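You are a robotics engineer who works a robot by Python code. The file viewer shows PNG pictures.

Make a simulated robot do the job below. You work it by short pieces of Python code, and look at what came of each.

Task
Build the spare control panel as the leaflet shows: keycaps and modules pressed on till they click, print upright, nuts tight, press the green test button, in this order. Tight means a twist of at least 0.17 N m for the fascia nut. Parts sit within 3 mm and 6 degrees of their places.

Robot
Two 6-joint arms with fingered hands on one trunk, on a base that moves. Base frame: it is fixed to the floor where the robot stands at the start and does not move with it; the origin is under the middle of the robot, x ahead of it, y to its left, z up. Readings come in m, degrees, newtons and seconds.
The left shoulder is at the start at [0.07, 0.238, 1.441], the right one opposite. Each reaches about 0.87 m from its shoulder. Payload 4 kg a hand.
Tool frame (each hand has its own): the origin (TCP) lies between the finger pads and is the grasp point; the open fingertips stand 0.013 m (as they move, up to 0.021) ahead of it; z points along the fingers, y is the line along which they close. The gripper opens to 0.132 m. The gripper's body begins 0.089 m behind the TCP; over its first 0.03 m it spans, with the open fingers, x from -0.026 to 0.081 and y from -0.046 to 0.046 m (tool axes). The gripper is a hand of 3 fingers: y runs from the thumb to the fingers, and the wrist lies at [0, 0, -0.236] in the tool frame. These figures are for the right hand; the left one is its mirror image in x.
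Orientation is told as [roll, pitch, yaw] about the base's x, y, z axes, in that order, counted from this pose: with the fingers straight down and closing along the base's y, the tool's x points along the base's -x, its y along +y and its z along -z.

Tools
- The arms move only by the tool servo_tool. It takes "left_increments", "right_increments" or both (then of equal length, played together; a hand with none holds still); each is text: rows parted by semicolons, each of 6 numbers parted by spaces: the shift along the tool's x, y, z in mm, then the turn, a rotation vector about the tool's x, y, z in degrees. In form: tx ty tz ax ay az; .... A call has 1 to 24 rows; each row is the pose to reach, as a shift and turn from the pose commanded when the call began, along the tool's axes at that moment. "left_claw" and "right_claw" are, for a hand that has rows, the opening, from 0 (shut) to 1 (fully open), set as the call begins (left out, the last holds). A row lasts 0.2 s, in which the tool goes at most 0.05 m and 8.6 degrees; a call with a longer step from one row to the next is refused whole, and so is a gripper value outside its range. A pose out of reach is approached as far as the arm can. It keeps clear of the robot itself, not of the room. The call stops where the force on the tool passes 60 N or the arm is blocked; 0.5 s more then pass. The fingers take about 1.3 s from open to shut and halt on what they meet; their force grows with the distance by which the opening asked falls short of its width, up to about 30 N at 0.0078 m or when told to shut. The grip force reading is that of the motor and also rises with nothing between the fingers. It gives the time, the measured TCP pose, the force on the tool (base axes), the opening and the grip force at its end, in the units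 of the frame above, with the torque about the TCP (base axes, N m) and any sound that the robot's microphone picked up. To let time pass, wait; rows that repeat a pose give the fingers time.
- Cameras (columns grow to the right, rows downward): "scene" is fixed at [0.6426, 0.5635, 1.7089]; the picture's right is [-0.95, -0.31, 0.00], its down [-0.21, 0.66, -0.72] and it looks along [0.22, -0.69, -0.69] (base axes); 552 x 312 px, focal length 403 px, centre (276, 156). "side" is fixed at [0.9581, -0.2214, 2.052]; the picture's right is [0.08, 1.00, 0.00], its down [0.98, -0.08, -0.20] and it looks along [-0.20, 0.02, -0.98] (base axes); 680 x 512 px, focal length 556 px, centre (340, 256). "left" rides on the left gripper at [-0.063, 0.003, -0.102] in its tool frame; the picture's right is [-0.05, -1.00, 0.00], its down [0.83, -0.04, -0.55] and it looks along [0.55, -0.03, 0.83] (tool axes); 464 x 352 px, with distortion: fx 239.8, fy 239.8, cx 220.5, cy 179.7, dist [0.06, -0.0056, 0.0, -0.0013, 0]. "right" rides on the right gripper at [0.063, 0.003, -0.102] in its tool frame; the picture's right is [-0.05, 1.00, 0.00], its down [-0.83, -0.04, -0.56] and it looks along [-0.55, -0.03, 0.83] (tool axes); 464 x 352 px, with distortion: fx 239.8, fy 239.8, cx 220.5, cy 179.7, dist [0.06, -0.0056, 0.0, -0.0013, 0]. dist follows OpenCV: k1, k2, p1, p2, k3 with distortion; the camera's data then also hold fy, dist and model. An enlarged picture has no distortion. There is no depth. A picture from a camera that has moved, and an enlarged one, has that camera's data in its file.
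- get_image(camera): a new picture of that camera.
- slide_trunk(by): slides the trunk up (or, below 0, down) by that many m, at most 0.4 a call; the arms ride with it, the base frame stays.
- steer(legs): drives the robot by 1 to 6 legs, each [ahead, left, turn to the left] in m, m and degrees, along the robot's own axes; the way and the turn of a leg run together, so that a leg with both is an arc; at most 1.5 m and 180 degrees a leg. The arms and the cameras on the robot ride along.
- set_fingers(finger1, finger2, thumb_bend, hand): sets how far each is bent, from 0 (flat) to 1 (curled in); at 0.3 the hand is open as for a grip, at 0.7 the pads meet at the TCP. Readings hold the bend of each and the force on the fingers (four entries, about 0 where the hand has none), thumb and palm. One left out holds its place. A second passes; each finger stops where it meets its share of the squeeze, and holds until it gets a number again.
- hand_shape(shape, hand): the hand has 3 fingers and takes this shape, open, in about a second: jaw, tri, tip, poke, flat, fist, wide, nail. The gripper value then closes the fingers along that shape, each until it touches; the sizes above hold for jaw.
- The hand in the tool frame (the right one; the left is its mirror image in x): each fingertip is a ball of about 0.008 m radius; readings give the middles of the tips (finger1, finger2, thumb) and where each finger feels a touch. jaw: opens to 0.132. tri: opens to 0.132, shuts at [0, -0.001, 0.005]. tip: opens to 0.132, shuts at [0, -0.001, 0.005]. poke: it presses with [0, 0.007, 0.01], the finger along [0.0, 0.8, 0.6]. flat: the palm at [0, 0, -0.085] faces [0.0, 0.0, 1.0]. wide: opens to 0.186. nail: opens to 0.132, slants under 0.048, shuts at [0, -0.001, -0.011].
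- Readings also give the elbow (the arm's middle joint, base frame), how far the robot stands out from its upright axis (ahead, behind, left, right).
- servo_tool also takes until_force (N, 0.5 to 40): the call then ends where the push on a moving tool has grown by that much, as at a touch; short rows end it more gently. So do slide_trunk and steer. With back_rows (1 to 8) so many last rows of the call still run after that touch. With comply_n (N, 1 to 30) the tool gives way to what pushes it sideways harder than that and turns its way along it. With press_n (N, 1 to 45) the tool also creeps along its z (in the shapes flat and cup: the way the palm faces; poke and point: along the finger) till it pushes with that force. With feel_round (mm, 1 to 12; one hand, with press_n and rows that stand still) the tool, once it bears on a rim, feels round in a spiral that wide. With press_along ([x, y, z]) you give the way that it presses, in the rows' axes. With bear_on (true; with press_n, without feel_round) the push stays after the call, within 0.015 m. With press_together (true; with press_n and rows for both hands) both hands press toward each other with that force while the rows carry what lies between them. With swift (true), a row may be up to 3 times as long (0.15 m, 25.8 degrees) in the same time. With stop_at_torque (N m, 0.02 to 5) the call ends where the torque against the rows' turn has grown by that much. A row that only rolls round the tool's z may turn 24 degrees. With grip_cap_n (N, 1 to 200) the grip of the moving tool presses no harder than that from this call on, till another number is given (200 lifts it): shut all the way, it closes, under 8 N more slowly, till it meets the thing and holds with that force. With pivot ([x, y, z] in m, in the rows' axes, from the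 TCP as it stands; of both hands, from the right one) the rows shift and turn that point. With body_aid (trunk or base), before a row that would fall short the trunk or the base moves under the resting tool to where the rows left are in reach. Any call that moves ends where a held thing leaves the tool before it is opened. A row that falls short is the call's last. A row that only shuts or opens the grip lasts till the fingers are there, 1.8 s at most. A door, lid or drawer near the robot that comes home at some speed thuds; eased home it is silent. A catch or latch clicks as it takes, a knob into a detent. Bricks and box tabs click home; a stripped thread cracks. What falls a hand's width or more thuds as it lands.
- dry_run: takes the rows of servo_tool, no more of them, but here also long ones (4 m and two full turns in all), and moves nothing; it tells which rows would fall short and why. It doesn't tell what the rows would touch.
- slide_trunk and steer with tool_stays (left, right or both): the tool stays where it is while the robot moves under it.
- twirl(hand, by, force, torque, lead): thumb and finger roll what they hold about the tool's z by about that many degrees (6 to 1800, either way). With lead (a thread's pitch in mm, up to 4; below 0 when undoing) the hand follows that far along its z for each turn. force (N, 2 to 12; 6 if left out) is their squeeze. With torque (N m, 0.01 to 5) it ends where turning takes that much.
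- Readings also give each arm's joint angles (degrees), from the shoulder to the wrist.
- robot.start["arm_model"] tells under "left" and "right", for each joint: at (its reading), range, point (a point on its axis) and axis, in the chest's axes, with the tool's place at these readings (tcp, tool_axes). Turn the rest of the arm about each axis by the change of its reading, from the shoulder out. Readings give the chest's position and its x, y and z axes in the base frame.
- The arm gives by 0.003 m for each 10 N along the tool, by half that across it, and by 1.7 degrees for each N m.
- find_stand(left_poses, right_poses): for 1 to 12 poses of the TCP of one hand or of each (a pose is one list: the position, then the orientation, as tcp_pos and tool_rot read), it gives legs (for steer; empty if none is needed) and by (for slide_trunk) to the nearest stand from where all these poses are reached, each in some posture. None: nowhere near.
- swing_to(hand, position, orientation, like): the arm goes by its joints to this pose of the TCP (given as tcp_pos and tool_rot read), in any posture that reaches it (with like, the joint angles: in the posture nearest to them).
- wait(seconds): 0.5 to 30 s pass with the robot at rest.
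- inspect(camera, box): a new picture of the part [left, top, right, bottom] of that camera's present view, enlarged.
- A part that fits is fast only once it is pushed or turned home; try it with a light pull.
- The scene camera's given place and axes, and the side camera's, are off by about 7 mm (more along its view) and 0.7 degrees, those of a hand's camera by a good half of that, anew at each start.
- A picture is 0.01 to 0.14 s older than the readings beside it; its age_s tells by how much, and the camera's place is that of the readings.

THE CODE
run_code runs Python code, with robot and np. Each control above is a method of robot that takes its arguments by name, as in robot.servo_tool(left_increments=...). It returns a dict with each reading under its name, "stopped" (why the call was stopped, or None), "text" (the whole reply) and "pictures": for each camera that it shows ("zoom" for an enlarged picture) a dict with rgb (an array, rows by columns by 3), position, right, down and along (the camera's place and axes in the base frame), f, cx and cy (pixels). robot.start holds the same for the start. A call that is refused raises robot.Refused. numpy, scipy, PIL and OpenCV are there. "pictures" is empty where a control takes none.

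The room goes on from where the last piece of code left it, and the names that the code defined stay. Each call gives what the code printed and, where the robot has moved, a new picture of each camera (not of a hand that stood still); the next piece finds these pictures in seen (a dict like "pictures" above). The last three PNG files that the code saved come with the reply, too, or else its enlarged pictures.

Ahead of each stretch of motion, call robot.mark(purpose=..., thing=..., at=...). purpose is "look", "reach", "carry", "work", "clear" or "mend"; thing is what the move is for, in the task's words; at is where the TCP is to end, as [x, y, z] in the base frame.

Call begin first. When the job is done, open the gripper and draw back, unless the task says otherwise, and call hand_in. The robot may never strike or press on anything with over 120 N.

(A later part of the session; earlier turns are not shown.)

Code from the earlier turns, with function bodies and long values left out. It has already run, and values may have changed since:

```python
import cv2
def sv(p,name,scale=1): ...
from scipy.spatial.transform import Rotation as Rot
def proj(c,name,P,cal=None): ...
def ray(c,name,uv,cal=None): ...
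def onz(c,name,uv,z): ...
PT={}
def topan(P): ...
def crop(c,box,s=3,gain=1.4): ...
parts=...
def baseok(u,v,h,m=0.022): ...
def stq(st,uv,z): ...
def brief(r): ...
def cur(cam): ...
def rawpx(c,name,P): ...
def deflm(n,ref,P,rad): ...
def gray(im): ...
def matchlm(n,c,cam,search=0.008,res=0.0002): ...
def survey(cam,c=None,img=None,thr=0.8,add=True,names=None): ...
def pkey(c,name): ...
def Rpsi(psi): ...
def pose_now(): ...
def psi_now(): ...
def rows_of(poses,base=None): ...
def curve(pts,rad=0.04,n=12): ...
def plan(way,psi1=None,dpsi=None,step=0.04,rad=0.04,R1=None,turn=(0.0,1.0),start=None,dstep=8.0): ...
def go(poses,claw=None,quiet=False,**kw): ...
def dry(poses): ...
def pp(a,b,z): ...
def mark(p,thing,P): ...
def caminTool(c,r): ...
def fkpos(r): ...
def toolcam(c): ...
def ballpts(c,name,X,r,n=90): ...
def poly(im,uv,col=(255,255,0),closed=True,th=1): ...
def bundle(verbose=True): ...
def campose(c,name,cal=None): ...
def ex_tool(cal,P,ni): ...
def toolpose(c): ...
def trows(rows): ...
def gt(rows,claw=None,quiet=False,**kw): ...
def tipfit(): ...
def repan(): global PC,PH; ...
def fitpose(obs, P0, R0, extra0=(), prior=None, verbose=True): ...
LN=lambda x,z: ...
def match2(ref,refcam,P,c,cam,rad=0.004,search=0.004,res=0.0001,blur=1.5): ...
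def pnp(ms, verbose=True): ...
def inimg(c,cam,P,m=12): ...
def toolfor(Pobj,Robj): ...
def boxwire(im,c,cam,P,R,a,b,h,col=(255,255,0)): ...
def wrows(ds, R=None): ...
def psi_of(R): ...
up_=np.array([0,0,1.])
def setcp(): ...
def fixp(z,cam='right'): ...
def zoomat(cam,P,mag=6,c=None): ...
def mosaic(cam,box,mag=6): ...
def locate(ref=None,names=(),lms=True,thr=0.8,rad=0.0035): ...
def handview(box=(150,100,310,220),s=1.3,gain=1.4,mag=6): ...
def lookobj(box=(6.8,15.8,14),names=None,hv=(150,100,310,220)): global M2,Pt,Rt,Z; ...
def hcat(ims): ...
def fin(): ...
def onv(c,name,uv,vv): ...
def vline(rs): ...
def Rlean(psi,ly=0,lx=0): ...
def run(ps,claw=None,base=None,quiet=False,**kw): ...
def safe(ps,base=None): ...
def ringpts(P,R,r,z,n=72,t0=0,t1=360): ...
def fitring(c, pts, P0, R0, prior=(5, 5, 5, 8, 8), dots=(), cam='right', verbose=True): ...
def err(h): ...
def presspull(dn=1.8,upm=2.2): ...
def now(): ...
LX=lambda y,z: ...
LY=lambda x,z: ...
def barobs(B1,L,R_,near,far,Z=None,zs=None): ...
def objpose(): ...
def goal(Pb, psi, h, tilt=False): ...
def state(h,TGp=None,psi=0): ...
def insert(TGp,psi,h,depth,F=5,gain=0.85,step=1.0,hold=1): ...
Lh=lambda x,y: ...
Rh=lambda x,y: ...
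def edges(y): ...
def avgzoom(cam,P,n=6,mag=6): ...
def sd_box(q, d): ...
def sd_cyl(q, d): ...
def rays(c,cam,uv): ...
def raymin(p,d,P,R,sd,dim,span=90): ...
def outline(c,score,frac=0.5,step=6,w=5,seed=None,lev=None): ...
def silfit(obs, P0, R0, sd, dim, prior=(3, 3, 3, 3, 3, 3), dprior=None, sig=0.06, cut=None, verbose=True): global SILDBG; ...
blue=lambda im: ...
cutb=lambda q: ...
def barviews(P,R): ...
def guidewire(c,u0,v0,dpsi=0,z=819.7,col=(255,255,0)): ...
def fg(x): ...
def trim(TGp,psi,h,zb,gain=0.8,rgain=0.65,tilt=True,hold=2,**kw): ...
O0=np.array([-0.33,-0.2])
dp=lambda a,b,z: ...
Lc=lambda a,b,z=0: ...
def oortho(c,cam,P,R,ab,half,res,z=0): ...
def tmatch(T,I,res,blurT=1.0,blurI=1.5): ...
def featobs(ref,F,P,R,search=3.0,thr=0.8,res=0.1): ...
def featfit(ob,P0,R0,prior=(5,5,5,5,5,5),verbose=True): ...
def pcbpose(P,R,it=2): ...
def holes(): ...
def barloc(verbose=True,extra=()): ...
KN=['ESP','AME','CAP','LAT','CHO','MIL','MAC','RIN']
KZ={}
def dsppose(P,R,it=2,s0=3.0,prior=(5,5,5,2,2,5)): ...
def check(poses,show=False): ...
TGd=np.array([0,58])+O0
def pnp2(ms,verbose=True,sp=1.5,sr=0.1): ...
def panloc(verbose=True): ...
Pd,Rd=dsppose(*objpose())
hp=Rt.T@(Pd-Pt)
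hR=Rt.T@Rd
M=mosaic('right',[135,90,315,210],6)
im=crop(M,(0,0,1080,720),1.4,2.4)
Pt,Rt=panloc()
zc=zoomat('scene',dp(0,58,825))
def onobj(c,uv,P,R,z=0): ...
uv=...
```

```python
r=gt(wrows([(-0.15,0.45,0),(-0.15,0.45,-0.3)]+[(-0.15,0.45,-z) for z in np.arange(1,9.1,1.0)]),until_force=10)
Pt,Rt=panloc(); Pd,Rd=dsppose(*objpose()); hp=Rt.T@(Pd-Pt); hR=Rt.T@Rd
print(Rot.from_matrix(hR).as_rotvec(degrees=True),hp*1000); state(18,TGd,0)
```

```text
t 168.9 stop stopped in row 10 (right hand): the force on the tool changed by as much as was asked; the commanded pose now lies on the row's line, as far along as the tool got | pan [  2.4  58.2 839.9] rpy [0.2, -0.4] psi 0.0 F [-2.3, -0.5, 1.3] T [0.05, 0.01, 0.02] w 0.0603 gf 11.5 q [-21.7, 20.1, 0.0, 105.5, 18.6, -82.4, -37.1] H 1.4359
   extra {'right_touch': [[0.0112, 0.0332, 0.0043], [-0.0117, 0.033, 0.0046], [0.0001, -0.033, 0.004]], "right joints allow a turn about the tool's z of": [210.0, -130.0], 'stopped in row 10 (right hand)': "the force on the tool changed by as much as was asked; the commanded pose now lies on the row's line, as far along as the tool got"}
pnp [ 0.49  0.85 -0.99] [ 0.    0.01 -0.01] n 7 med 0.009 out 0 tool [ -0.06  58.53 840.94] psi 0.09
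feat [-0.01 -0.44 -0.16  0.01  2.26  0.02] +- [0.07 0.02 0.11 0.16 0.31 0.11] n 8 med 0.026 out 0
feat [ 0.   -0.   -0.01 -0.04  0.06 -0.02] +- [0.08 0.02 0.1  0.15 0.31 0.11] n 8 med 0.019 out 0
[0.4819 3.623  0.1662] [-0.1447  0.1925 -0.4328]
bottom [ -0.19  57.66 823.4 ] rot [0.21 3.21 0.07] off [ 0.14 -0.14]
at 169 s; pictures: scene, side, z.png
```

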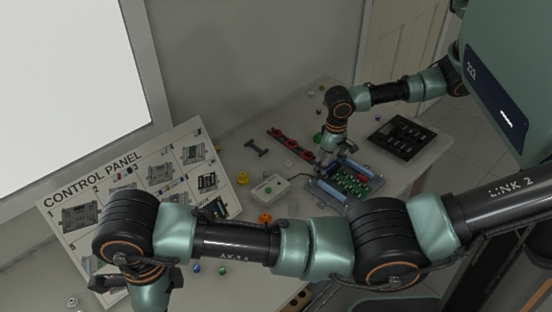

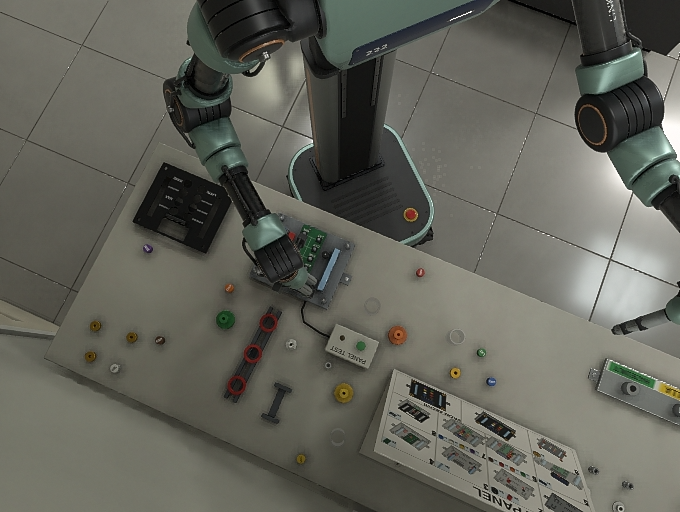

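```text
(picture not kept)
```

```python
r=gt(wrows([(0.3,-0.9,0),(0.3,-0.9,0),(0.3,-0.9,0)]),claw=0.40,grip_cap_n=17)
Pt,Rt=panloc(); Pd,Rd=dsppose(*objpose()); hp=Rt.T@(Pd-Pt); hR=Rt.T@Rd
print(Rot.from_matrix(hR).as_rotvec(degrees=True),hp*1000); state(18,TGd,0)
zc=zoomat('scene',dp(0,58,825)); uv=proj(zc,'scene',dp(0,58,825)); cc=crop(zc,(uv[0]-90,uv[1]-70,uv[0]+90,uv[1]+70),6,1); cc['rgb']=(255*(cc['rgb']/255.)**0.55*1.3).clip(0,255).astype(np.uint8)
a=cc['rgb'].copy(); boxwire(a,cc,'scene',Pd,Rd,14.5,32.5,18); boxwire(a,cc,'scene',dp(0,58,819.5),Rpsi(0),10,30,6,(255,0,0)); sv(hcat([cc['rgb'],a]),'b.png',0.85); fin()
```

```text
t 169.5 stop None | pan [  2.5  58.1 839.7] rpy [0.2, -0.5] psi 0.0 F [-1.2, 0.8, 0.9] T [-0.01, 0.04, 0.02] w 0.0605 gf 18.0 q [-21.8, 20.1, 0.0, 105.5, 18.5, -82.3, -37.1] H 1.436
   extra {'left_mean force': [0.27, -0.26, -0.11], 'right_mean force': [-1.44, 0.49, 1.72], 'right_touch': [[0.0121, 0.0337, 0.0052], [-0.0114, 0.0323, 0.0052], [0.0003, -0.0333, 0.0041]], "right joints allow a turn about the tool's z of": [210.0, -130.0]}
pnp [ 0.44  0.77 -1.01] [ 0.    0.01 -0.01] n 7 med 0.008 out 0 tool [  0.05  58.26 840.69] psi 0.11
feat [ 0.01  0.1  -0.2   0.07 -0.95  0.09] +- [0.08 0.02 0.11 0.16 0.32 0.12] n 8 med 0.029 out 0
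feat [ 0.01 -0.   -0.   -0.   -0.05 -0.  ] +- [0.08 0.02 0.12 0.17 0.32 0.13] n 8 med 0.033 out 0
[0.5547 2.6259 0.2463] [-0.1376  0.294  -0.6384]
bottom [ -0.15  57.72 823.34] rot [0.3  2.15 0.13] off [ 0.18 -0.08]
at 170 s; pictures: scene, side, b.png, z.png
```

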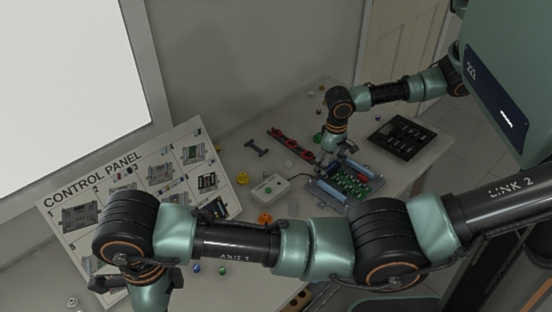

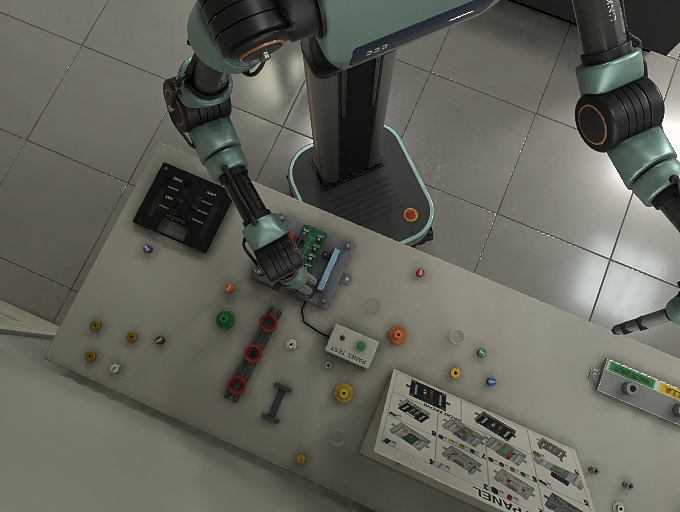

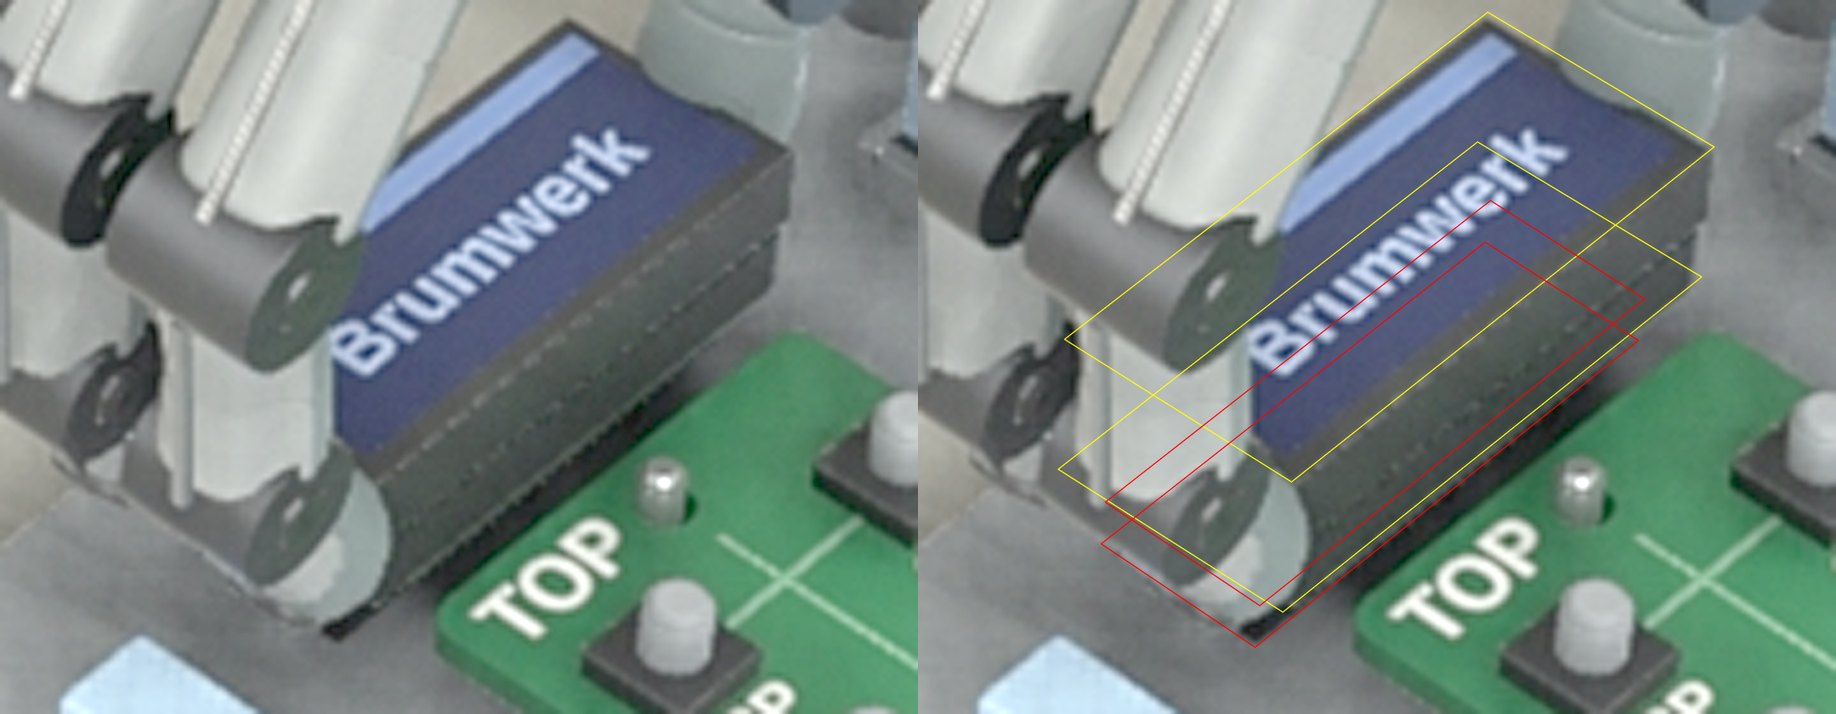

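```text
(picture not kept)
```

```python
r=gt(wrows([(0.1,-0.7,0),(0.1,-0.7,0)]+[(0.1,-0.7,-z) for z in np.arange(1,12.1,1.0)]),until_force=17)
Pt,Rt=panloc(); Pd,Rd=dsppose(*objpose()); hp=Rt.T@(Pd-Pt); hR=Rt.T@Rd
print(Rot.from_matrix(hR).as_rotvec(degrees=True),hp*1000); state(18,TGd,0)
```

```text
t 172.5 stop None | pan [  2.5  58.6 835.1] rpy [0.2, -0.9] psi 0.1 F [0.0, -1.3, 14.7] T [-0.01, -0.01, -0.02] w 0.06 gf 16.9 q [-21.7, 19.4, 0.0, 104.4, 17.8, -81.2, -37.7] H 1.4361
   extra {'right_touch': [[0.0118, 0.0326, 0.0048], [-0.0111, 0.0328, 0.0051], [-0.0001, -0.0331, 0.0034]], "right joints allow a turn about the tool's z of": [210.0, -130.0], 'heard': 'snap'}
pnp [-0.25  0.64  0.42] [ 0.01 -0.01 -0.  ] n 7 med 0.012 out 0 tool [ -0.23  57.33 835.15] psi 0.14
feat [ 0.11 -0.34 -1.46 -0.29 -1.83 -0.08] +- [0.07 0.02 0.09 0.15 0.32 0.11] n 8 med 0.013 out 0
feat [-0.02 -0.    0.03 -0.03  0.01 -0.01] +- [0.07 0.02 0.1  0.15 0.32 0.11] n 8 med 0.014 out 0
[0.2329 0.801  0.1494] [-0.1063 -0.0339 -2.0739]
bottom [ -0.21  57.42 819.22] rot [-0.09 -0.05  0.01] off [ 0.12 -0.38]
at 173 s; pictures: scene, right, side, z.png
```

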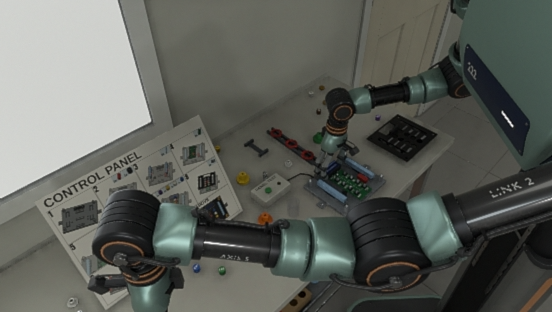

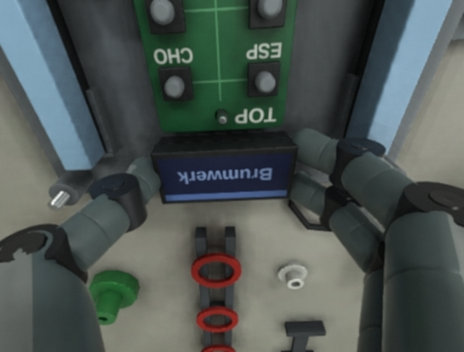

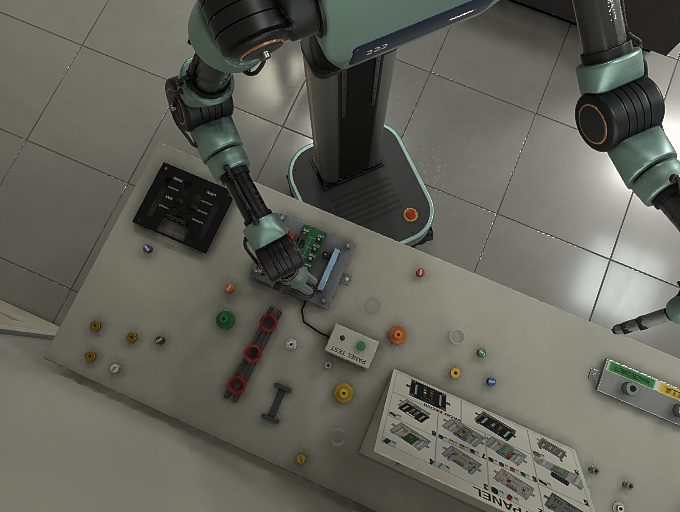

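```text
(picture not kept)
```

```python
r=gt(wrows([(0,0,3.5),(0,0,7.0),(0,0,7.8),(0,0,7.8),(0,0,7.8),(0,0,7.8)]))
Pt,Rt=panloc(); Pd,Rd=dsppose(dp(0,58,837.3),Rpsi(0)); print(np.round(topan(Pd)*1000,2),Rot.from_matrix(Rpsi(0).T@Rd).as_rotvec(degrees=True))
print(parts); print([k for k in robot.start.keys()]); print(robot.start['text'][:1500])
```

```text
t 173.8 stop None | pan [  1.6  58.6 836.1] rpy [0.3, -0.5] psi -0.1 F [-0.3, 1.2, -0.8] T [0.02, 0.04, 0.04] w 0.06 gf 16.7 q [-21.8, 19.6, 0.0, 104.8, 18.1, -81.5, -37.5] H 1.4361
   extra {'left_mean force': [-0.45, 0.02, 0.07], 'right_mean force': [-0.06, 0.16, -0.16], 'right_touch': [[0.0123, 0.0329, 0.0052], [-0.012, 0.0331, 0.0053], [-0.0003, -0.0335, 0.0039]], "right joints allow a turn about the tool's z of": [210.0, -130.0]}
pnp [ 0.3  -0.64  0.71] [ 0.02 -0.03  0.04] n 7 med 0.014 out 0 tool [  0.01  57.4  836.32] psi 0.13
feat [ 0.36 -0.16  0.14 -0.04 -0.06  0.08] +- [0.07 0.02 0.11 0.16 0.33 0.11] n 8 med 0.027 out 0
feat [ 0.   -0.   -0.01 -0.    0.03 -0.  ] +- [0.07 0.02 0.11 0.16 0.33 0.11] n 8 med 0.025 out 0
[ -0.17  57.44 837.17] [-0.0455 -0.0279  0.0716]
{'relay': (276, 238), 'buz': (2, 393), 'bar1': (201, 148), 'bar2': (145, 335), 'pcb': (-79, 308), 'disp': (356, 238), 'LAT': (-445, 32), 'CAP': (124, 124), 'AME': (-258, -81), 'ESP': (214, 289), 'RIN': (334, 116), 'MAC': (-173, 391), 'MIL': (275, 382), 'CHO': (-486, 82), 'fas': (300, 22), 'n1': (359, 318), 'n2': (274, 308), 'n3': (337, 381), 'n4': (-408, 96), 'btn': (-197, 126)}
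['stopped', 'text', 't', 'left_tcp_pos', 'left_tool_rot', 'left_ft_force', 'left_wrist_torque', 'left_grip_width', 'left_finger_force', 'left_shape', 'left_bend', 'left_finger forces', 'left_fingertips', 'left_joint angles', 'left_elbow', 'right_tcp_pos', 'right_tool_rot', 'right_ft_force', 'right_wrist_torque', 'right_grip_width', 'right_finger_force', 'right_shape', 'right_bend', 'right_finger forces', 'right_fingertips', 'right_joint angles', 'right_elbow', 'trunk travel left (down, up)', 'robot x, y, heading', 'stands out', 'chest position', 'chest axes', 'pictures', 'arm_model']
t: 0.0
left_tcp_pos: [0.657, 0.2367, 1.0833]
left_tool_rot: [0.2, 0.1, 0.1]
left_ft_force: [-0.4, -0.3, -0.1]
left_wrist_torque: [0.0, 0.02, 0.0]
left_grip_width: 0.1318
left_finger_force: 0.1
left_shape: jaw
left_bend: [0.3, 0.3, 0.3]
left_finger forces: [0.0, 0.0, 0.0, 0.0, 0.0, 0.1]
left_fingertips: [[-0.0114, 0.0749, 0.0047], [0.0125, 0.0747, 0.0046], [0.0001, -0.0748, 0.004]]
left_joint angles: [52.1, 0.0, 0.0, 53.1, 0.0, -105.1, 90.0]
left_elbow: [0.3404, 0.2412, 1.2679]
right_tcp_pos: [0.3445, -0.3875, 1.0809]
right_tool_rot: [0.1, 0.1, 0.1]
right_ft_force: [-0.3, 0.9, -0.1]
right_wrist_torque: [-0.05, -0.02, 0.01]
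right_grip_width: 0.132
right_finger_force: 0.1
right_shape: jaw
right_bend: [0.3, 0.3, 0.3]
right_finger forces: [0.1, 0.1, 0.0, 0.0, 0.1, 0.1]
right_fingertips: [[0.0124, 0.0738, 0.0049], [-0.0118, 0.0733, 0.0052], [0.0003, -0.0749, 0.0039]]
right_joint angles: [-23.8, 89.3, 0.0, 128.2, 74.2, -71.9, -49.5]
right_elbow: [0.0924, -0.557, 1.4242]
trunk travel left (down, up): [-0.886, 0.054]
robot x, y, heading: [0.0011, 0.0014, -0.1]
stands out: [0.744, 0.269, 0.32, 0.627]
chest position: [0.0038, -0.0016, 1.4396]
chest axes: [[1.0, 0.0, -0.0026], [0.0, 1.0, 0.001], [0.0026, -0.001, 1.0]]
at 174 s; pictures: scene, side, z.png
```

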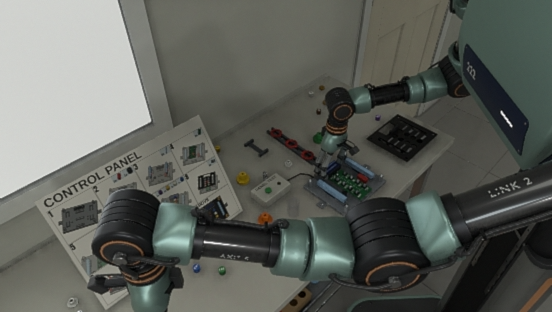

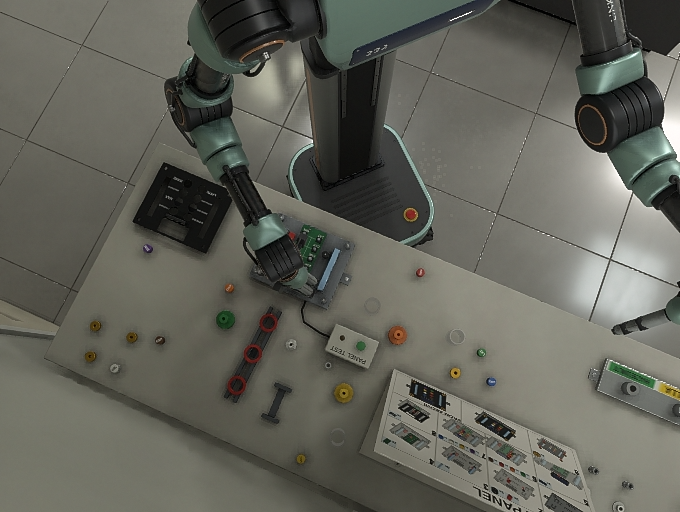

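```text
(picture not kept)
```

```python
r=gt(wrows([(0,0,2.2)]*4)); print(r['right_mean force'])
Pt,Rt=panloc(); Pd,Rd=dsppose(dp(0,58,837.3),Rpsi(0)); print(np.round(topan(Pd)*1000,2))
TGT={'ESP':((215,291),.817,.85),'AME':((-255,-79),.817,.86),'CAP':((125,125),.817,.865),'LAT':((-448,33),.817,.87),'CHO':((-489,83),.817,.87),'MIL':((276,365),.817,.85),'MAC':((-174,374),.817,.85),'RIN':((336,116),.817,.85),'keysF':((0,18),.843,.875),'keysN':((0,-54),.843,.875),
 'fas':((302,22),.83,.86),'fasP':((0,27),.845,.88),'n1':((361,319),.815,.85),'n2':((276,310),.815,.85),'n3':((339,365),.815,.85),'n4':((-410,97),.815,.87),'sFL':((-83,68),.845,.87),'sFR':((83,68),.845,.87),'sNL':((-83,-68),.845,.87),'sNR':((83,-68),.845,.87),'btn':((-198,126),.85,.88)}
def okq(q): return q is not None and q[0]>-56 and -20<q[1]<70 and 28<q[2]<138 and q[3]<108
def reachH(u,v,h,n):
    uv,z0,z1=TGT[n]; return [H_ for H_ in (1.32,1.35,1.38,1.41,1.44,1.47,1.49) if okq(stq((u,v,h,H_),uv,z0)) and okq(stq((u,v,h,H_),uv,z1))]
res={}
for u in np.arange(-0.3,0.62,0.04):
  for v in (-0.41,-0.39,-0.37,-0.35,-0.335):
    for h in range(20,100,5):
        if not baseok(u,v,h): continue
        s=frozenset(n for n in TGT if reachH(u,v,h,n))
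        if 'keysF' in s and 'keysN' in s: res.setdefault(s,[]).append((round(u,2),v,h))
mx=[s for s in res if not any(s<t for t in res)]
for s in mx: print(sorted(s-{'keysF','keysN'}),res[s][:6])
```

```text
t 174.7 stop None | pan [  2.1  58.6 837.8] rpy [0.3, -0.5] psi -0.1 F [0.4, 1.6, -4.8] T [0.02, -0.02, 0.03] w 0.0601 gf 17.2 q [-21.9, 19.7, 0.0, 105.0, 18.2, -81.6, -37.4] H 1.4361
   extra {'left_mean force': [0.12, -0.3, 0.2], 'right_mean force': [-0.04, 0.95, -5.28], 'right_touch': [[0.0117, 0.0328, 0.0046], [-0.0114, 0.0328, 0.0056], [-0.0001, -0.0327, 0.004]], "right joints allow a turn about the tool's z of": [210.0, -130.0]}
[-0.04, 0.95, -5.28]
pnp [-0.18 -0.63 -0.95] [ 0.02  0.03 -0.06] n 7 med 0.011 out 0 tool [  0.29  57.45 836.79] psi 0.11
feat [ 0.32 -0.18  0.21 -0.03  0.04  0.11] +- [0.07 0.02 0.11 0.17 0.33 0.12] n 8 med 0.029 out 0
feat [ 0.02  0.   -0.03  0.01  0.01  0.01] +- [0.07 0.02 0.11 0.17 0.34 0.12] n 8 med 0.029 out 0
[ -0.15  57.46 837.12]
['AME', 'CAP', 'CHO', 'ESP', 'MAC', 'btn', 'fas', 'fasP', 'n4', 'sFL', 'sFR', 'sNL'] [(np.float64(-0.26), -0.37, 35)]
['AME', 'CAP', 'CHO', 'LAT', 'RIN', 'btn', 'fas', 'fasP', 'n4', 'sFL', 'sFR', 'sNL'] [(np.float64(-0.22), -0.41, 35)]
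['CAP', 'ESP', 'MAC', 'RIN', 'btn', 'fas', 'fasP', 'n4', 'sFL', 'sFR', 'sNL'] [(np.float64(-0.22), -0.37, 35)]
['AME', 'CAP', 'ESP', 'RIN', 'btn', 'fas', 'fasP', 'n4', 'sFL', 'sFR', 'sNL', 'sNR'] [(np.float64(-0.18), -0.41, 35)]
['AME', 'CAP', 'CHO', 'ESP', 'LAT', 'MAC', 'RIN', 'btn', 'fasP', 'n4', 'sFL', 'sFR', 'sNL'] [(np.float64(-0.18), -0.39, 45), (np.float64(-0.14), -0.39, 45), (np.float64(-0.14), -0.39, 50), (np.float64(-0.1), -0.39, 50)]
['AME', 'CAP', 'CHO', 'ESP', 'RIN', 'btn', 'fasP', 'n4', 'sFL', 'sFR', 'sNL', 'sNR'] [(np.float64(-0.14), -0.41, 40)]
['CAP', 'ESP', 'RIN', 'btn', 'fas', 'fasP', 'n2', 'n4', 'sFL', 'sFR', 'sNL', 'sNR'] [(np.float64(-0.14), -0.39, 35)]
['CAP', 'ESP', 'MAC', 'RIN', 'btn', 'fasP', 'n2', 'n4', 'sFL', 'sFR', 'sNL'] [(np.float64(-0.14), -0.37, 40), (np.float64(-0.1), -0.37, 45)]
['CAP', 'CHO', 'ESP', 'RIN', 'btn', 'fasP', 'n2', 'n4', 'sFL', 'sFR', 'sNL', 'sNR'] [(np.float64(-0.1), -0.39, 45)]
['AME', 'CAP', 'CHO', 'ESP', 'LAT', 'MAC', 'btn', 'fasP', 'n2', 'n4', 'sFL', 'sFR', 'sNL'] [(np.float64(-0.06), -0.37, 55), (np.float64(-0.02), -0.37, 60)]
['AME', 'CAP', 'ESP', 'LAT', 'RIN', 'btn', 'fasP', 'n2', 'n4', 'sFL', 'sFR', 'sNL', 'sNR'] [(np.float64(-0.02), -0.41, 50)]
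['CAP', 'ESP', 'MIL', 'RIN', 'btn', 'fasP', 'n2', 'n3', 'n4', 'sFL', 'sFR', 'sNL', 'sNR'] [(np.float64(-0.02), -0.37, 45)]
['CAP', 'ESP', 'LAT', 'MAC', 'MIL', 'btn', 'fasP', 'n1', 'n2', 'n4', 'sFL', 'sFR', 'sNL', 'sNR'] [(np.float64(0.02), -0.35, 60)]
['AME', 'CAP', 'ESP', 'LAT', 'MAC', 'btn', 'fasP', 'n1', 'n2', 'n4', 'sFL', 'sFR', 'sNL', 'sNR'] [(np.float64(0.06), -0.37, 65)]
['AME', 'CAP', 'ESP', 'LAT', 'MAC', 'MIL', 'btn', 'fasP', 'n2', 'n4', 'sFL', 'sFR', 'sNL', 'sNR'] [(np.float64(0.06), -0.35, 65)]
['AME', 'CAP', 'ESP', 'MAC', 'MIL', 'btn', 'fasP', 'n1', 'n2', 'n3', 'sFL', 'sFR', 'sNL', 'sNR'] [(np.float64(0.1), -0.35, 65), (np.float64(0.14), -0.335, 70), (np.float64(0.14), -0.335, 75)]
['AME', 'CAP', 'ESP', 'MAC', 'MIL', 'btn', 'fasP', 'n2', 'n3', 'n4', 'sFL', 'sFR', 'sNL', 'sNR'] [(np.float64(0.1), -0.35, 70)]
['AME', 'CAP', 'ESP', 'MIL', 'RIN', 'btn', 'fas', 'fasP', 'n1', 'n2', 'n3', 'sFL', 'sFR', 'sNL', 'sNR'] [(np.float64(0.18), -0.41, 60), (np.float64(0.18), -0.39, 60), (np.float64(0.22), -0.41, 65), (np.float64(0.22), -0.39, 65), (np.float64(0.26), -0.41, 65), (np.float64(0.26), -0.41, 70)]
at 175 s; pictures: scene, side, z.png
```

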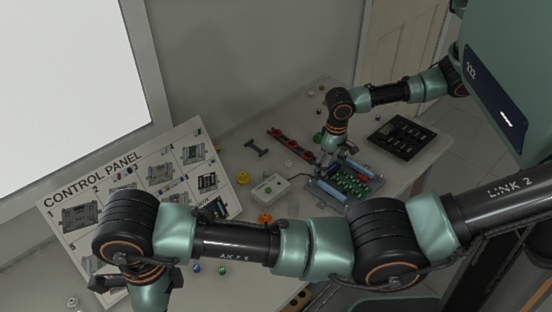

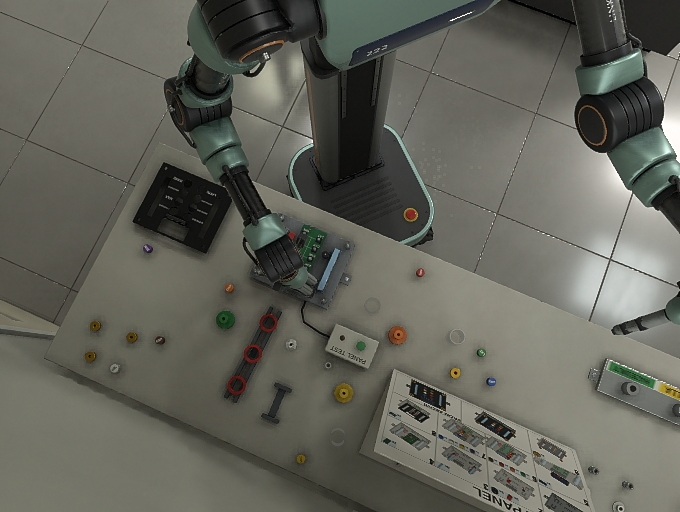

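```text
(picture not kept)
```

```python
def Hr(u,v,h,n):
    uv,z0,z1=TGT[n]; L_=[H_ for H_ in np.arange(1.30,1.491,0.01) if okq(stq((u,v,h,H_),uv,z0)) and okq(stq((u,v,h,H_),uv,z1))]
    return '%s %.2f-%.2f'%(n,L_[0],L_[-1]) if L_ else n+' --'
for s_ in [(0.002,-0.39,47.4),(0.002,-0.39,55),(0.0,-0.38,60),(-0.03,-0.375,58),(-0.03,-0.37,62),(-0.06,-0.375,55),(-0.08,-0.385,52),(0,-0.35,68),(0.08,-0.35,66),(0.12,-0.345,68),(0.2,-0.35,68),(0.24,-0.39,65),(0.33,-0.35,68)]:
    print(s_,baseok(*s_),' | '.join(Hr(*s_,n) for n in ['ESP','AME','CAP','LAT','CHO','MIL','MAC','RIN','keysF','keysN','fas','n1','n2','n3','n4','sNR','btn']))
```

```text
(0.002, -0.39, 47.4) True ESP 1.36-1.47 | AME -- | CAP 1.40-1.49 | LAT -- | CHO -- | MIL 1.30-1.34 | MAC -- | RIN 1.48-1.49 | keysF 1.30-1.49 | keysN 1.35-1.49 | fas -- | n1 1.36-1.36 | n2 1.37-1.43 | n3 -- | n4 -- | sNR 1.38-1.49 | btn 1.35-1.49
(0.002, -0.39, 55) True ESP 1.41-1.47 | AME 1.48-1.49 | CAP 1.44-1.49 | LAT 1.30-1.34 | CHO -- | MIL 1.35-1.35 | MAC -- | RIN -- | keysF 1.33-1.49 | keysN 1.37-1.49 | fas -- | n1 -- | n2 1.40-1.43 | n3 -- | n4 1.30-1.35 | sNR 1.45-1.49 | btn 1.35-1.49
(0.0, -0.38, 60) True ESP 1.43-1.48 | AME 1.44-1.49 | CAP 1.47-1.49 | LAT 1.30-1.38 | CHO -- | MIL -- | MAC 1.30-1.33 | RIN -- | keysF 1.36-1.49 | keysN 1.38-1.49 | fas -- | n1 -- | n2 1.41-1.43 | n3 -- | n4 1.30-1.40 | sNR -- | btn 1.34-1.49
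(-0.03, -0.375, 58) True ESP 1.43-1.48 | AME 1.46-1.49 | CAP 1.48-1.49 | LAT 1.30-1.41 | CHO 1.30-1.32 | MIL -- | MAC 1.30-1.35 | RIN -- | keysF 1.37-1.49 | keysN 1.39-1.49 | fas -- | n1 -- | n2 1.41-1.42 | n3 -- | n4 1.30-1.43 | sNR -- | btn 1.34-1.49
(-0.03, -0.37, 62) True ESP 1.43-1.48 | AME 1.42-1.49 | CAP -- | LAT 1.30-1.44 | CHO 1.30-1.36 | MIL -- | MAC 1.30-1.38 | RIN -- | keysF 1.42-1.49 | keysN 1.44-1.49 | fas -- | n1 -- | n2 1.41-1.42 | n3 -- | n4 1.31-1.45 | sNR -- | btn 1.30-1.49
(-0.06, -0.375, 55) True ESP 1.42-1.47 | AME 1.48-1.49 | CAP 1.48-1.49 | LAT 1.30-1.44 | CHO 1.30-1.35 | MIL -- | MAC 1.30-1.36 | RIN -- | keysF 1.39-1.49 | keysN 1.41-1.49 | fas -- | n1 -- | n2 1.40-1.41 | n3 -- | n4 1.31-1.44 | sNR -- | btn 1.34-1.49
(-0.08, -0.385, 52) True ESP 1.41-1.45 | AME 1.47-1.49 | CAP 1.47-1.49 | LAT 1.30-1.44 | CHO 1.30-1.35 | MIL -- | MAC 1.30-1.34 | RIN 1.49-1.49 | keysF 1.39-1.49 | keysN 1.41-1.49 | fas -- | n1 -- | n2 1.38-1.38 | n3 -- | n4 1.30-1.44 | sNR -- | btn 1.35-1.49
(0, -0.35, 68) True ESP 1.47-1.49 | AME 1.41-1.49 | CAP -- | LAT 1.30-1.44 | CHO 1.30-1.36 | MIL -- | MAC 1.30-1.41 | RIN -- | keysF 1.44-1.49 | keysN 1.45-1.49 | fas -- | n1 -- | n2 1.45-1.45 | n3 -- | n4 1.31-1.46 | sNR -- | btn 1.30-1.49
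(0.08, -0.35, 66) True ESP 1.44-1.49 | AME 1.45-1.49 | CAP 1.46-1.49 | LAT 1.30-1.30 | CHO -- | MIL 1.41-1.44 | MAC 1.30-1.34 | RIN -- | keysF 1.35-1.49 | keysN 1.37-1.49 | fas -- | n1 1.44-1.44 | n2 1.44-1.49 | n3 1.40-1.40 | n4 1.30-1.34 | sNR 1.44-1.49 | btn 1.35-1.49
(0.12, -0.345, 68) True ESP 1.44-1.49 | AME 1.42-1.49 | CAP 1.44-1.49 | LAT -- | CHO -- | MIL 1.42-1.46 | MAC 1.30-1.32 | RIN -- | keysF 1.33-1.49 | keysN 1.36-1.49 | fas -- | n1 1.45-1.47 | n2 1.45-1.49 | n3 1.41-1.43 | n4 -- | sNR 1.39-1.49 | btn 1.35-1.49
(0.2, -0.35, 68) True ESP 1.42-1.49 | AME 1.38-1.46 | CAP 1.38-1.49 | LAT -- | CHO -- | MIL 1.41-1.47 | MAC -- | RIN -- | keysF 1.36-1.49 | keysN 1.35-1.49 | fas -- | n1 1.44-1.49 | n2 1.43-1.49 | n3 1.42-1.45 | n4 -- | sNR 1.35-1.49 | btn 1.32-1.49
(0.24, -0.39, 65) True ESP 1.36-1.49 | AME 1.30-1.38 | CAP 1.31-1.49 | LAT -- | CHO -- | MIL 1.36-1.42 | MAC -- | RIN 1.47-1.49 | keysF 1.36-1.49 | keysN 1.36-1.49 | fas 1.47-1.49 | n1 1.41-1.47 | n2 1.39-1.48 | n3 1.38-1.41 | n4 -- | sNR 1.35-1.49 | btn 1.30-1.40
(0.33, -0.35, 68) True ESP 1.33-1.49 | AME -- | CAP 1.30-1.49 | LAT -- | CHO -- | MIL 1.35-1.46 | MAC -- | RIN 1.42-1.49 | keysF 1.36-1.49 | keysN 1.35-1.49 | fas 1.37-1.49 | n1 1.42-1.49 | n2 1.38-1.49 | n3 1.39-1.47 | n4 -- | sNR 1.38-1.49 | btn --
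at 175 s; pictures: none, as the robot has not moved
```

```python
KC={'ESP':(215,291.1),'AME':(-256.9,-78.7),'CAP':(124.6,125),'LAT':(-448.3,32.7),'CHO':(-489.5,83.3),'MIL':(276.5,384.1),'MAC':(-174.5,393.2),'RIN':(336.1,116.5)}
TH0={'ESP':-127,'AME':97,'CAP':-101,'LAT':-30,'CHO':12,'MIL':-104,'MAC':-55,'RIN':-23}
ZK=816.5
KREF={}; ims=[]
for n in KN:
    # text centre: keep the earlier ray, put it on the common cap height
    P=onz(KZ[n],'side',proj(KZ[n],'side',PT[n]),ZK/1000) if n!='AME' else onz(KZ[n],'side',proj(KZ[n],'side',PT[n]+pp(-3.3,5.15,0)-pp(0,0,0)),ZK/1000)
    def prof(th,P=P):
        im=oortho(KZ[n],'side',P,Rpsi(th),(0,0),7.6,0.05).astype(np.float32); t=im.min(-1) if n not in('MIL','MAC') else -im[...,:2].mean(-1)
        yy,xx=np.mgrid[:304,:304]; m=np.hypot(xx-151.5,yy-151.5)<150; t=np.clip(t-np.median(t[m]),0,None)*m; return t
    sc=lambda th: (np.diff(cv2.GaussianBlur(prof(th).sum(1)[:,None],(1,0),0,sigmaY=2)[:,0])**2).sum()
    ths=TH0[n]+np.arange(-8,8.01,0.5); v_=np.array([sc(t) for t in ths]); k=v_.argmax(); a=np.polyfit(ths[max(0,k-4):k+5],v_[max(0,k-4):k+5],2); th=-a[1]/2/a[0]
    KREF[n]=(KZ[n],'side',P,Rpsi(th)); print(n,np.round(topan(P)*1000,1),round(th,1))
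    im=np.clip(oortho(*KREF[n],(0,0),11,0.055)*1.5,0,255).astype(np.uint8)
    cv2.circle(im,(200,200),int(9/0.055),(0,255,255),1)
    for y in (168,232): cv2.line(im,(0,y),(400,y),(255,0,255),1)
    ims.append(im)
sv(np.vstack([hcat(ims[:4]),hcat(ims[4:])]),'b.png')
```

```text
ESP [215.  291.1 816.5] -129.4
AME [-258.4  -80.3  816.5] 99.4
CAP [124.7 125.  816.5] -103.4
LAT [-448.6   32.5  816.5] -30.7
CHO [-490.    83.   816.5] 13.2
MIL [276.3 384.  816.5] -104.6
MAC [-174.5  393.3  816.5] -55.7
RIN [336.  116.5 816.5] -25.2
at 175 s; pictures: b.png
```

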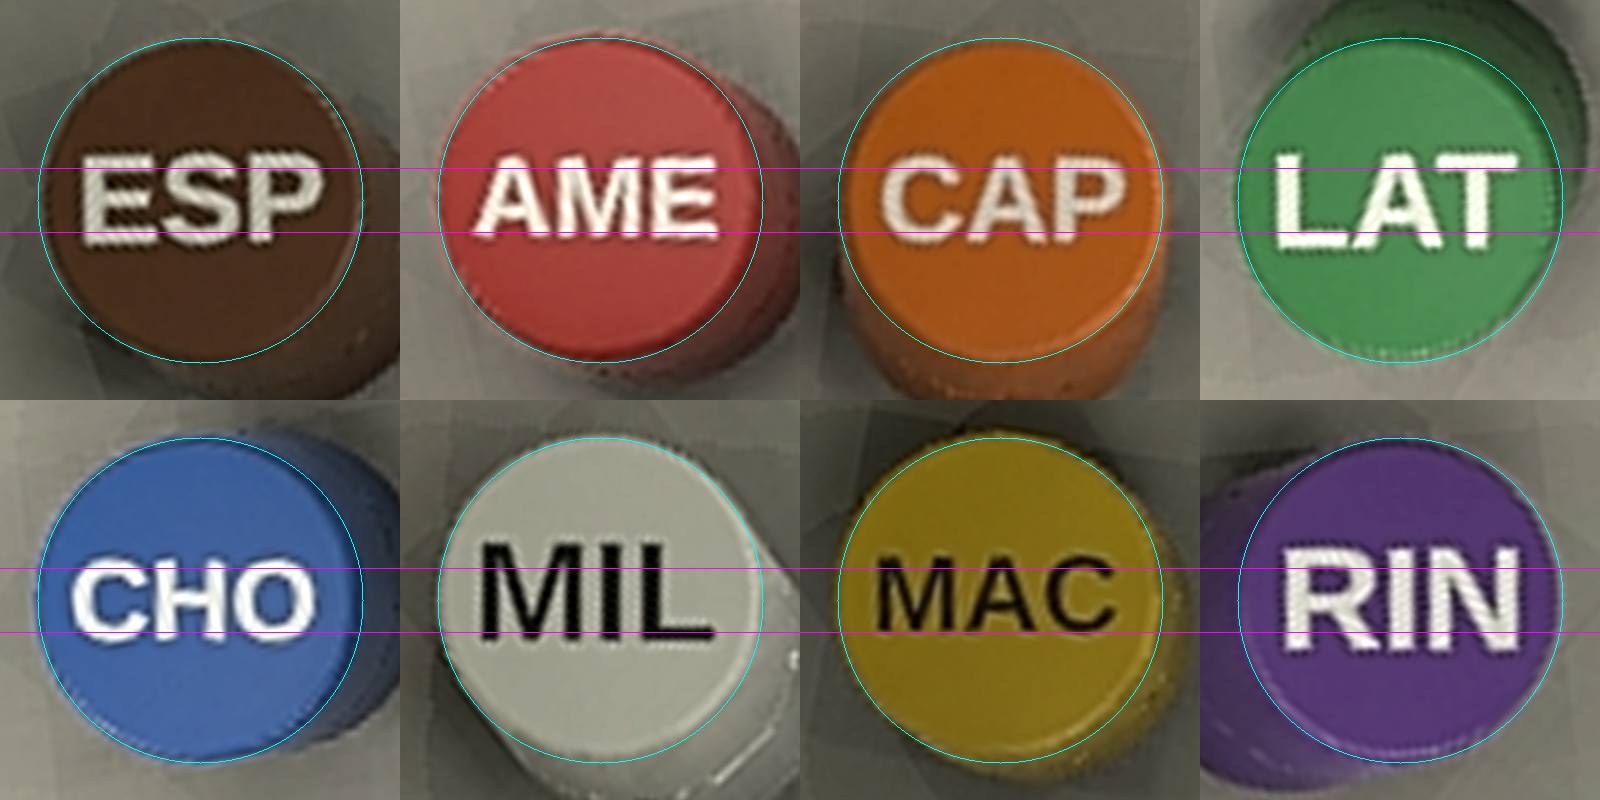

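```python
CAPD=[9.0,15.0,1.0]; GP=np.array([0.0003,0.0037,0.0015])   # cap top centre in the tool frame
def chroma(im): s=im.sum(-1,keepdims=True)+20; return (im+20/3)/s-1/3
def capscore(n,z,P,R):
    uv=proj(z,'right',ringpts(P,R,6.5,0,n=24)); im=z['rgb'].astype(np.float32); col=np.median(im[uv[:,1].astype(int).clip(0,im.shape[0]-1),uv[:,0].astype(int).clip(0,im.shape[1]-1)],0)
    if n=='MIL': return lambda im: im.mean(-1)-100
    d=chroma(col); d=d/np.linalg.norm(d)**2; return lambda im: 100*(chroma(im)@d)
def textyaw(n,z,P,R,rng=12):
    def sc(th):
        im=oortho(z,'right',P,R@Rot.from_euler('z',-th,degrees=True).as_matrix(),(0,0),7.6,0.05).astype(np.float32); t=im.min(-1) if n not in('MIL','MAC') else -im[...,:2].mean(-1)
        yy,xx=np.mgrid[:304,:304]; m=np.hypot(xx-151.5,yy-151.5)<150; t=np.clip(t-np.median(t[m]),0,None)*m
        return (np.diff(cv2.GaussianBlur(t.sum(1)[:,None],(1,0),0,sigmaY=2)[:,0])**2).sum()
    ths=np.arange(-rng,rng+.01,0.5); v_=np.array([sc(t) for t in ths]); k=int(np.clip(v_.argmax(),3,len(ths)-4)); a=np.polyfit(ths[k-3:k+4],v_[k-3:k+4],2); return -a[1]/2/a[0]
def capfit(n,P,R,prior=(3,3,3,4,4,1e-3),dprior=None,pic=None,lev=None,verbose=True):
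    z=zoomat('right',P+R@np.array([0,0,0.006]),mag=5); sd_=proj(z,'right',P+R@np.array([0.0055,0,0]))
    uv=outline(z,capscore(n,z,P,R),step=4,seed=sd_,lev=lev if lev is not None else (None if n=='MIL' else 40))
    P,R,dm=silfit([(z,'right',uv)],P,R,sd_cyl,CAPD,prior=prior,dprior=dprior,verbose=verbose)
    th=textyaw(n,z,P,R); R=R@Rot.from_euler('z',-th,degrees=True).as_matrix()
    if pic:
        cc=crop(z,(0,0,464,352),2,1.6); im=cc['rgb']
        for a,e in zip(uv,SILDBG[1]): cv2.circle(im,(int(a[0]*2),int(a[1]*2)),1,(255,0,255) if abs(e)>.15 else (0,255,255),-1)
        for zz in (0,dm[1]): poly(im,proj(cc,'right',ringpts(P,R,dm[0],zz)),(255,255,0))
        poly(im,proj(cc,'right',np.array([P+R@Lc(-8,-2.6),P+R@Lc(8,-2.6)])),(255,0,0),closed=False); sv(im,pic)
    fin()
    if verbose: print('cap',np.round(topan(P)*1000,2),'text psi %.1f'%psi_of(R),'in tool',np.round(Rt.T@(P-Pt)*1000,2),np.round(Rot.from_matrix((Rt.T@R)@Rot.from_euler('z',psi_of(R)-psi_of(Rt),degrees=True).as_matrix()).as_rotvec(degrees=True),2))
    return P,R
n='ESP'; PSP=30
Pk,Rk=KREF[n][2],KREF[n][3]; psik=PSP+psi_of(Rk); Rg=Rpsi(psik); Pg=Pk-Rg@GP; Hv=Pg+up_*0.024
P0,R0=Pt-up_*0.0005,Rt
ps=plan([P0+up_*0.038,Hv+up_*0.025+(P0-Hv)*np.array([.1,.1,0]),Hv],psi1=psik,start=(P0,R0),turn=(0.12,0.92),rad=0.03); ps+=[ps[-1]]
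print([tuple(int(x) for x in np.round(topan(p[0])*1000)) for p in ps])
if safe(ps,base=(P0,R0)):
    mark('clear','display',P0+up_*0.03)
    r=run([(P0,R0),(P0,R0)]+ps[:2],base=(Pt+up_*0.0015,Rt),claw=0.56,grip_cap_n=8,quiet=True)
    mark('reach','brown keycap ESP',Hv)
    r=run(ps[2:],base=ps[1],claw=0.225)
    Pt,Rt=locate(); Pk,Rk=capfit(n,Pk,Rk,prior=(3,3,0.7,.15,.15,1e-3),dprior=[.3,1,.5],pic='a.png')
```

```text
[(1, 58, 855), (16, 74, 873), (31, 90, 873), (45, 105, 873), (59, 121, 872), (74, 136, 872), (88, 152, 871), (103, 167, 870), (117, 183, 870), (132, 198, 869), (146, 214, 869), (160, 229, 868), (175, 245, 868), (189, 260, 864), (204, 276, 854), (215, 287, 842), (215, 287, 842)]
rows 17 ik err 0.0000 qmin [-25.  21.   0.  58.  19. -84. -36.] qmax [ -9.  57.   0. 110.  62. -63.  35.] qend [ -9.  52.   0.  58.  61. -63.  29.]
t 180.0 stop None | pan [215.5 289.4 843.5] rpy [0.0, -0.3] psi -99.2 F [1.1, 0.3, -0.5] T [0.04, 0.03, 0.02] w 0.0314 gf 0.0 q [-10.6, 52.8, 0.0, 59.4, 61.6, -62.5, 29.7] H 1.4352
   extra {"right joints allow a turn about the tool's z of": [140.0, -200.0]}
pnp [ 0.44 -0.93 -0.11] [0.02 0.01 0.  ] LESP(0.0,-0.0)
tool [213.03 287.29 843.62] psi -99.11 reading [215.5 289.4 843.5]
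sil [ 2.77 -1.99 -5.91  0.05 -0.06  0.  ] +- [2.32 1.54 5.35 0.13 0.16 0.  ] dim [ 8.35 14.64 -0.07] n 129 med 0.022 out 26
cap [211.59 291.32 822.41] text psi -129.4 in tool [ 2.17  3.75 21.19] [ 0.08  0.28 -0.  ]
at 180 s; pictures: scene, right, side, a.png, z.png
```

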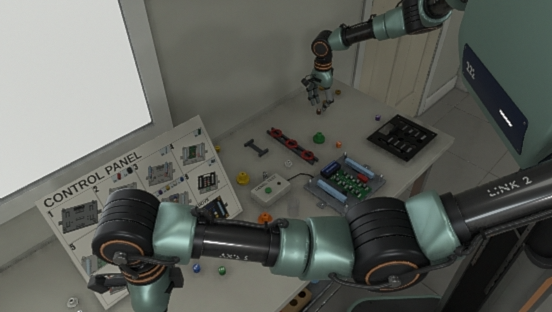

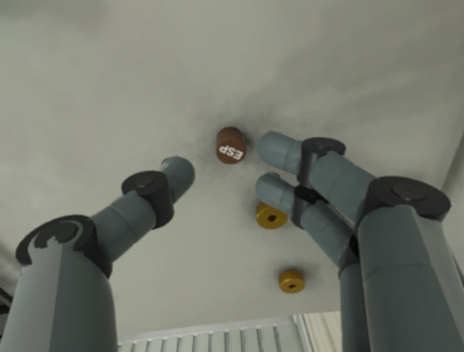

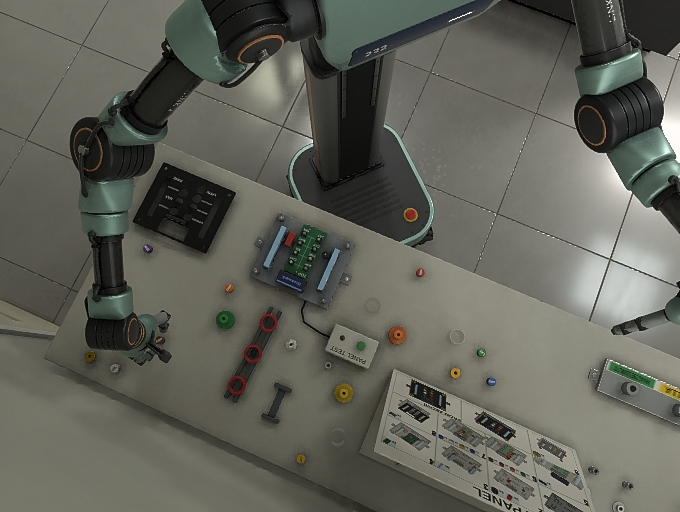

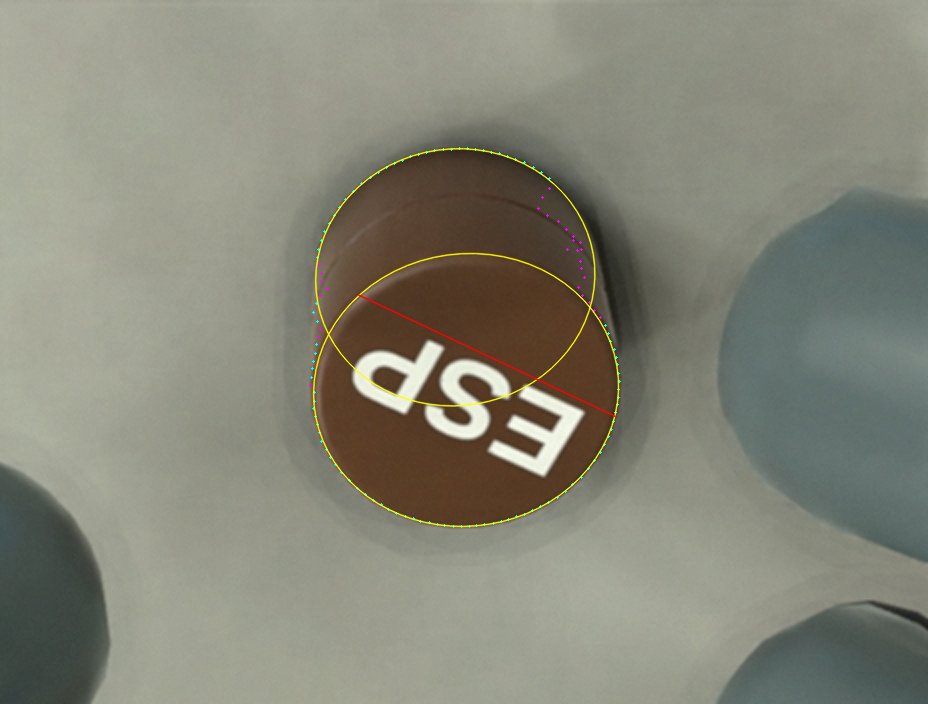

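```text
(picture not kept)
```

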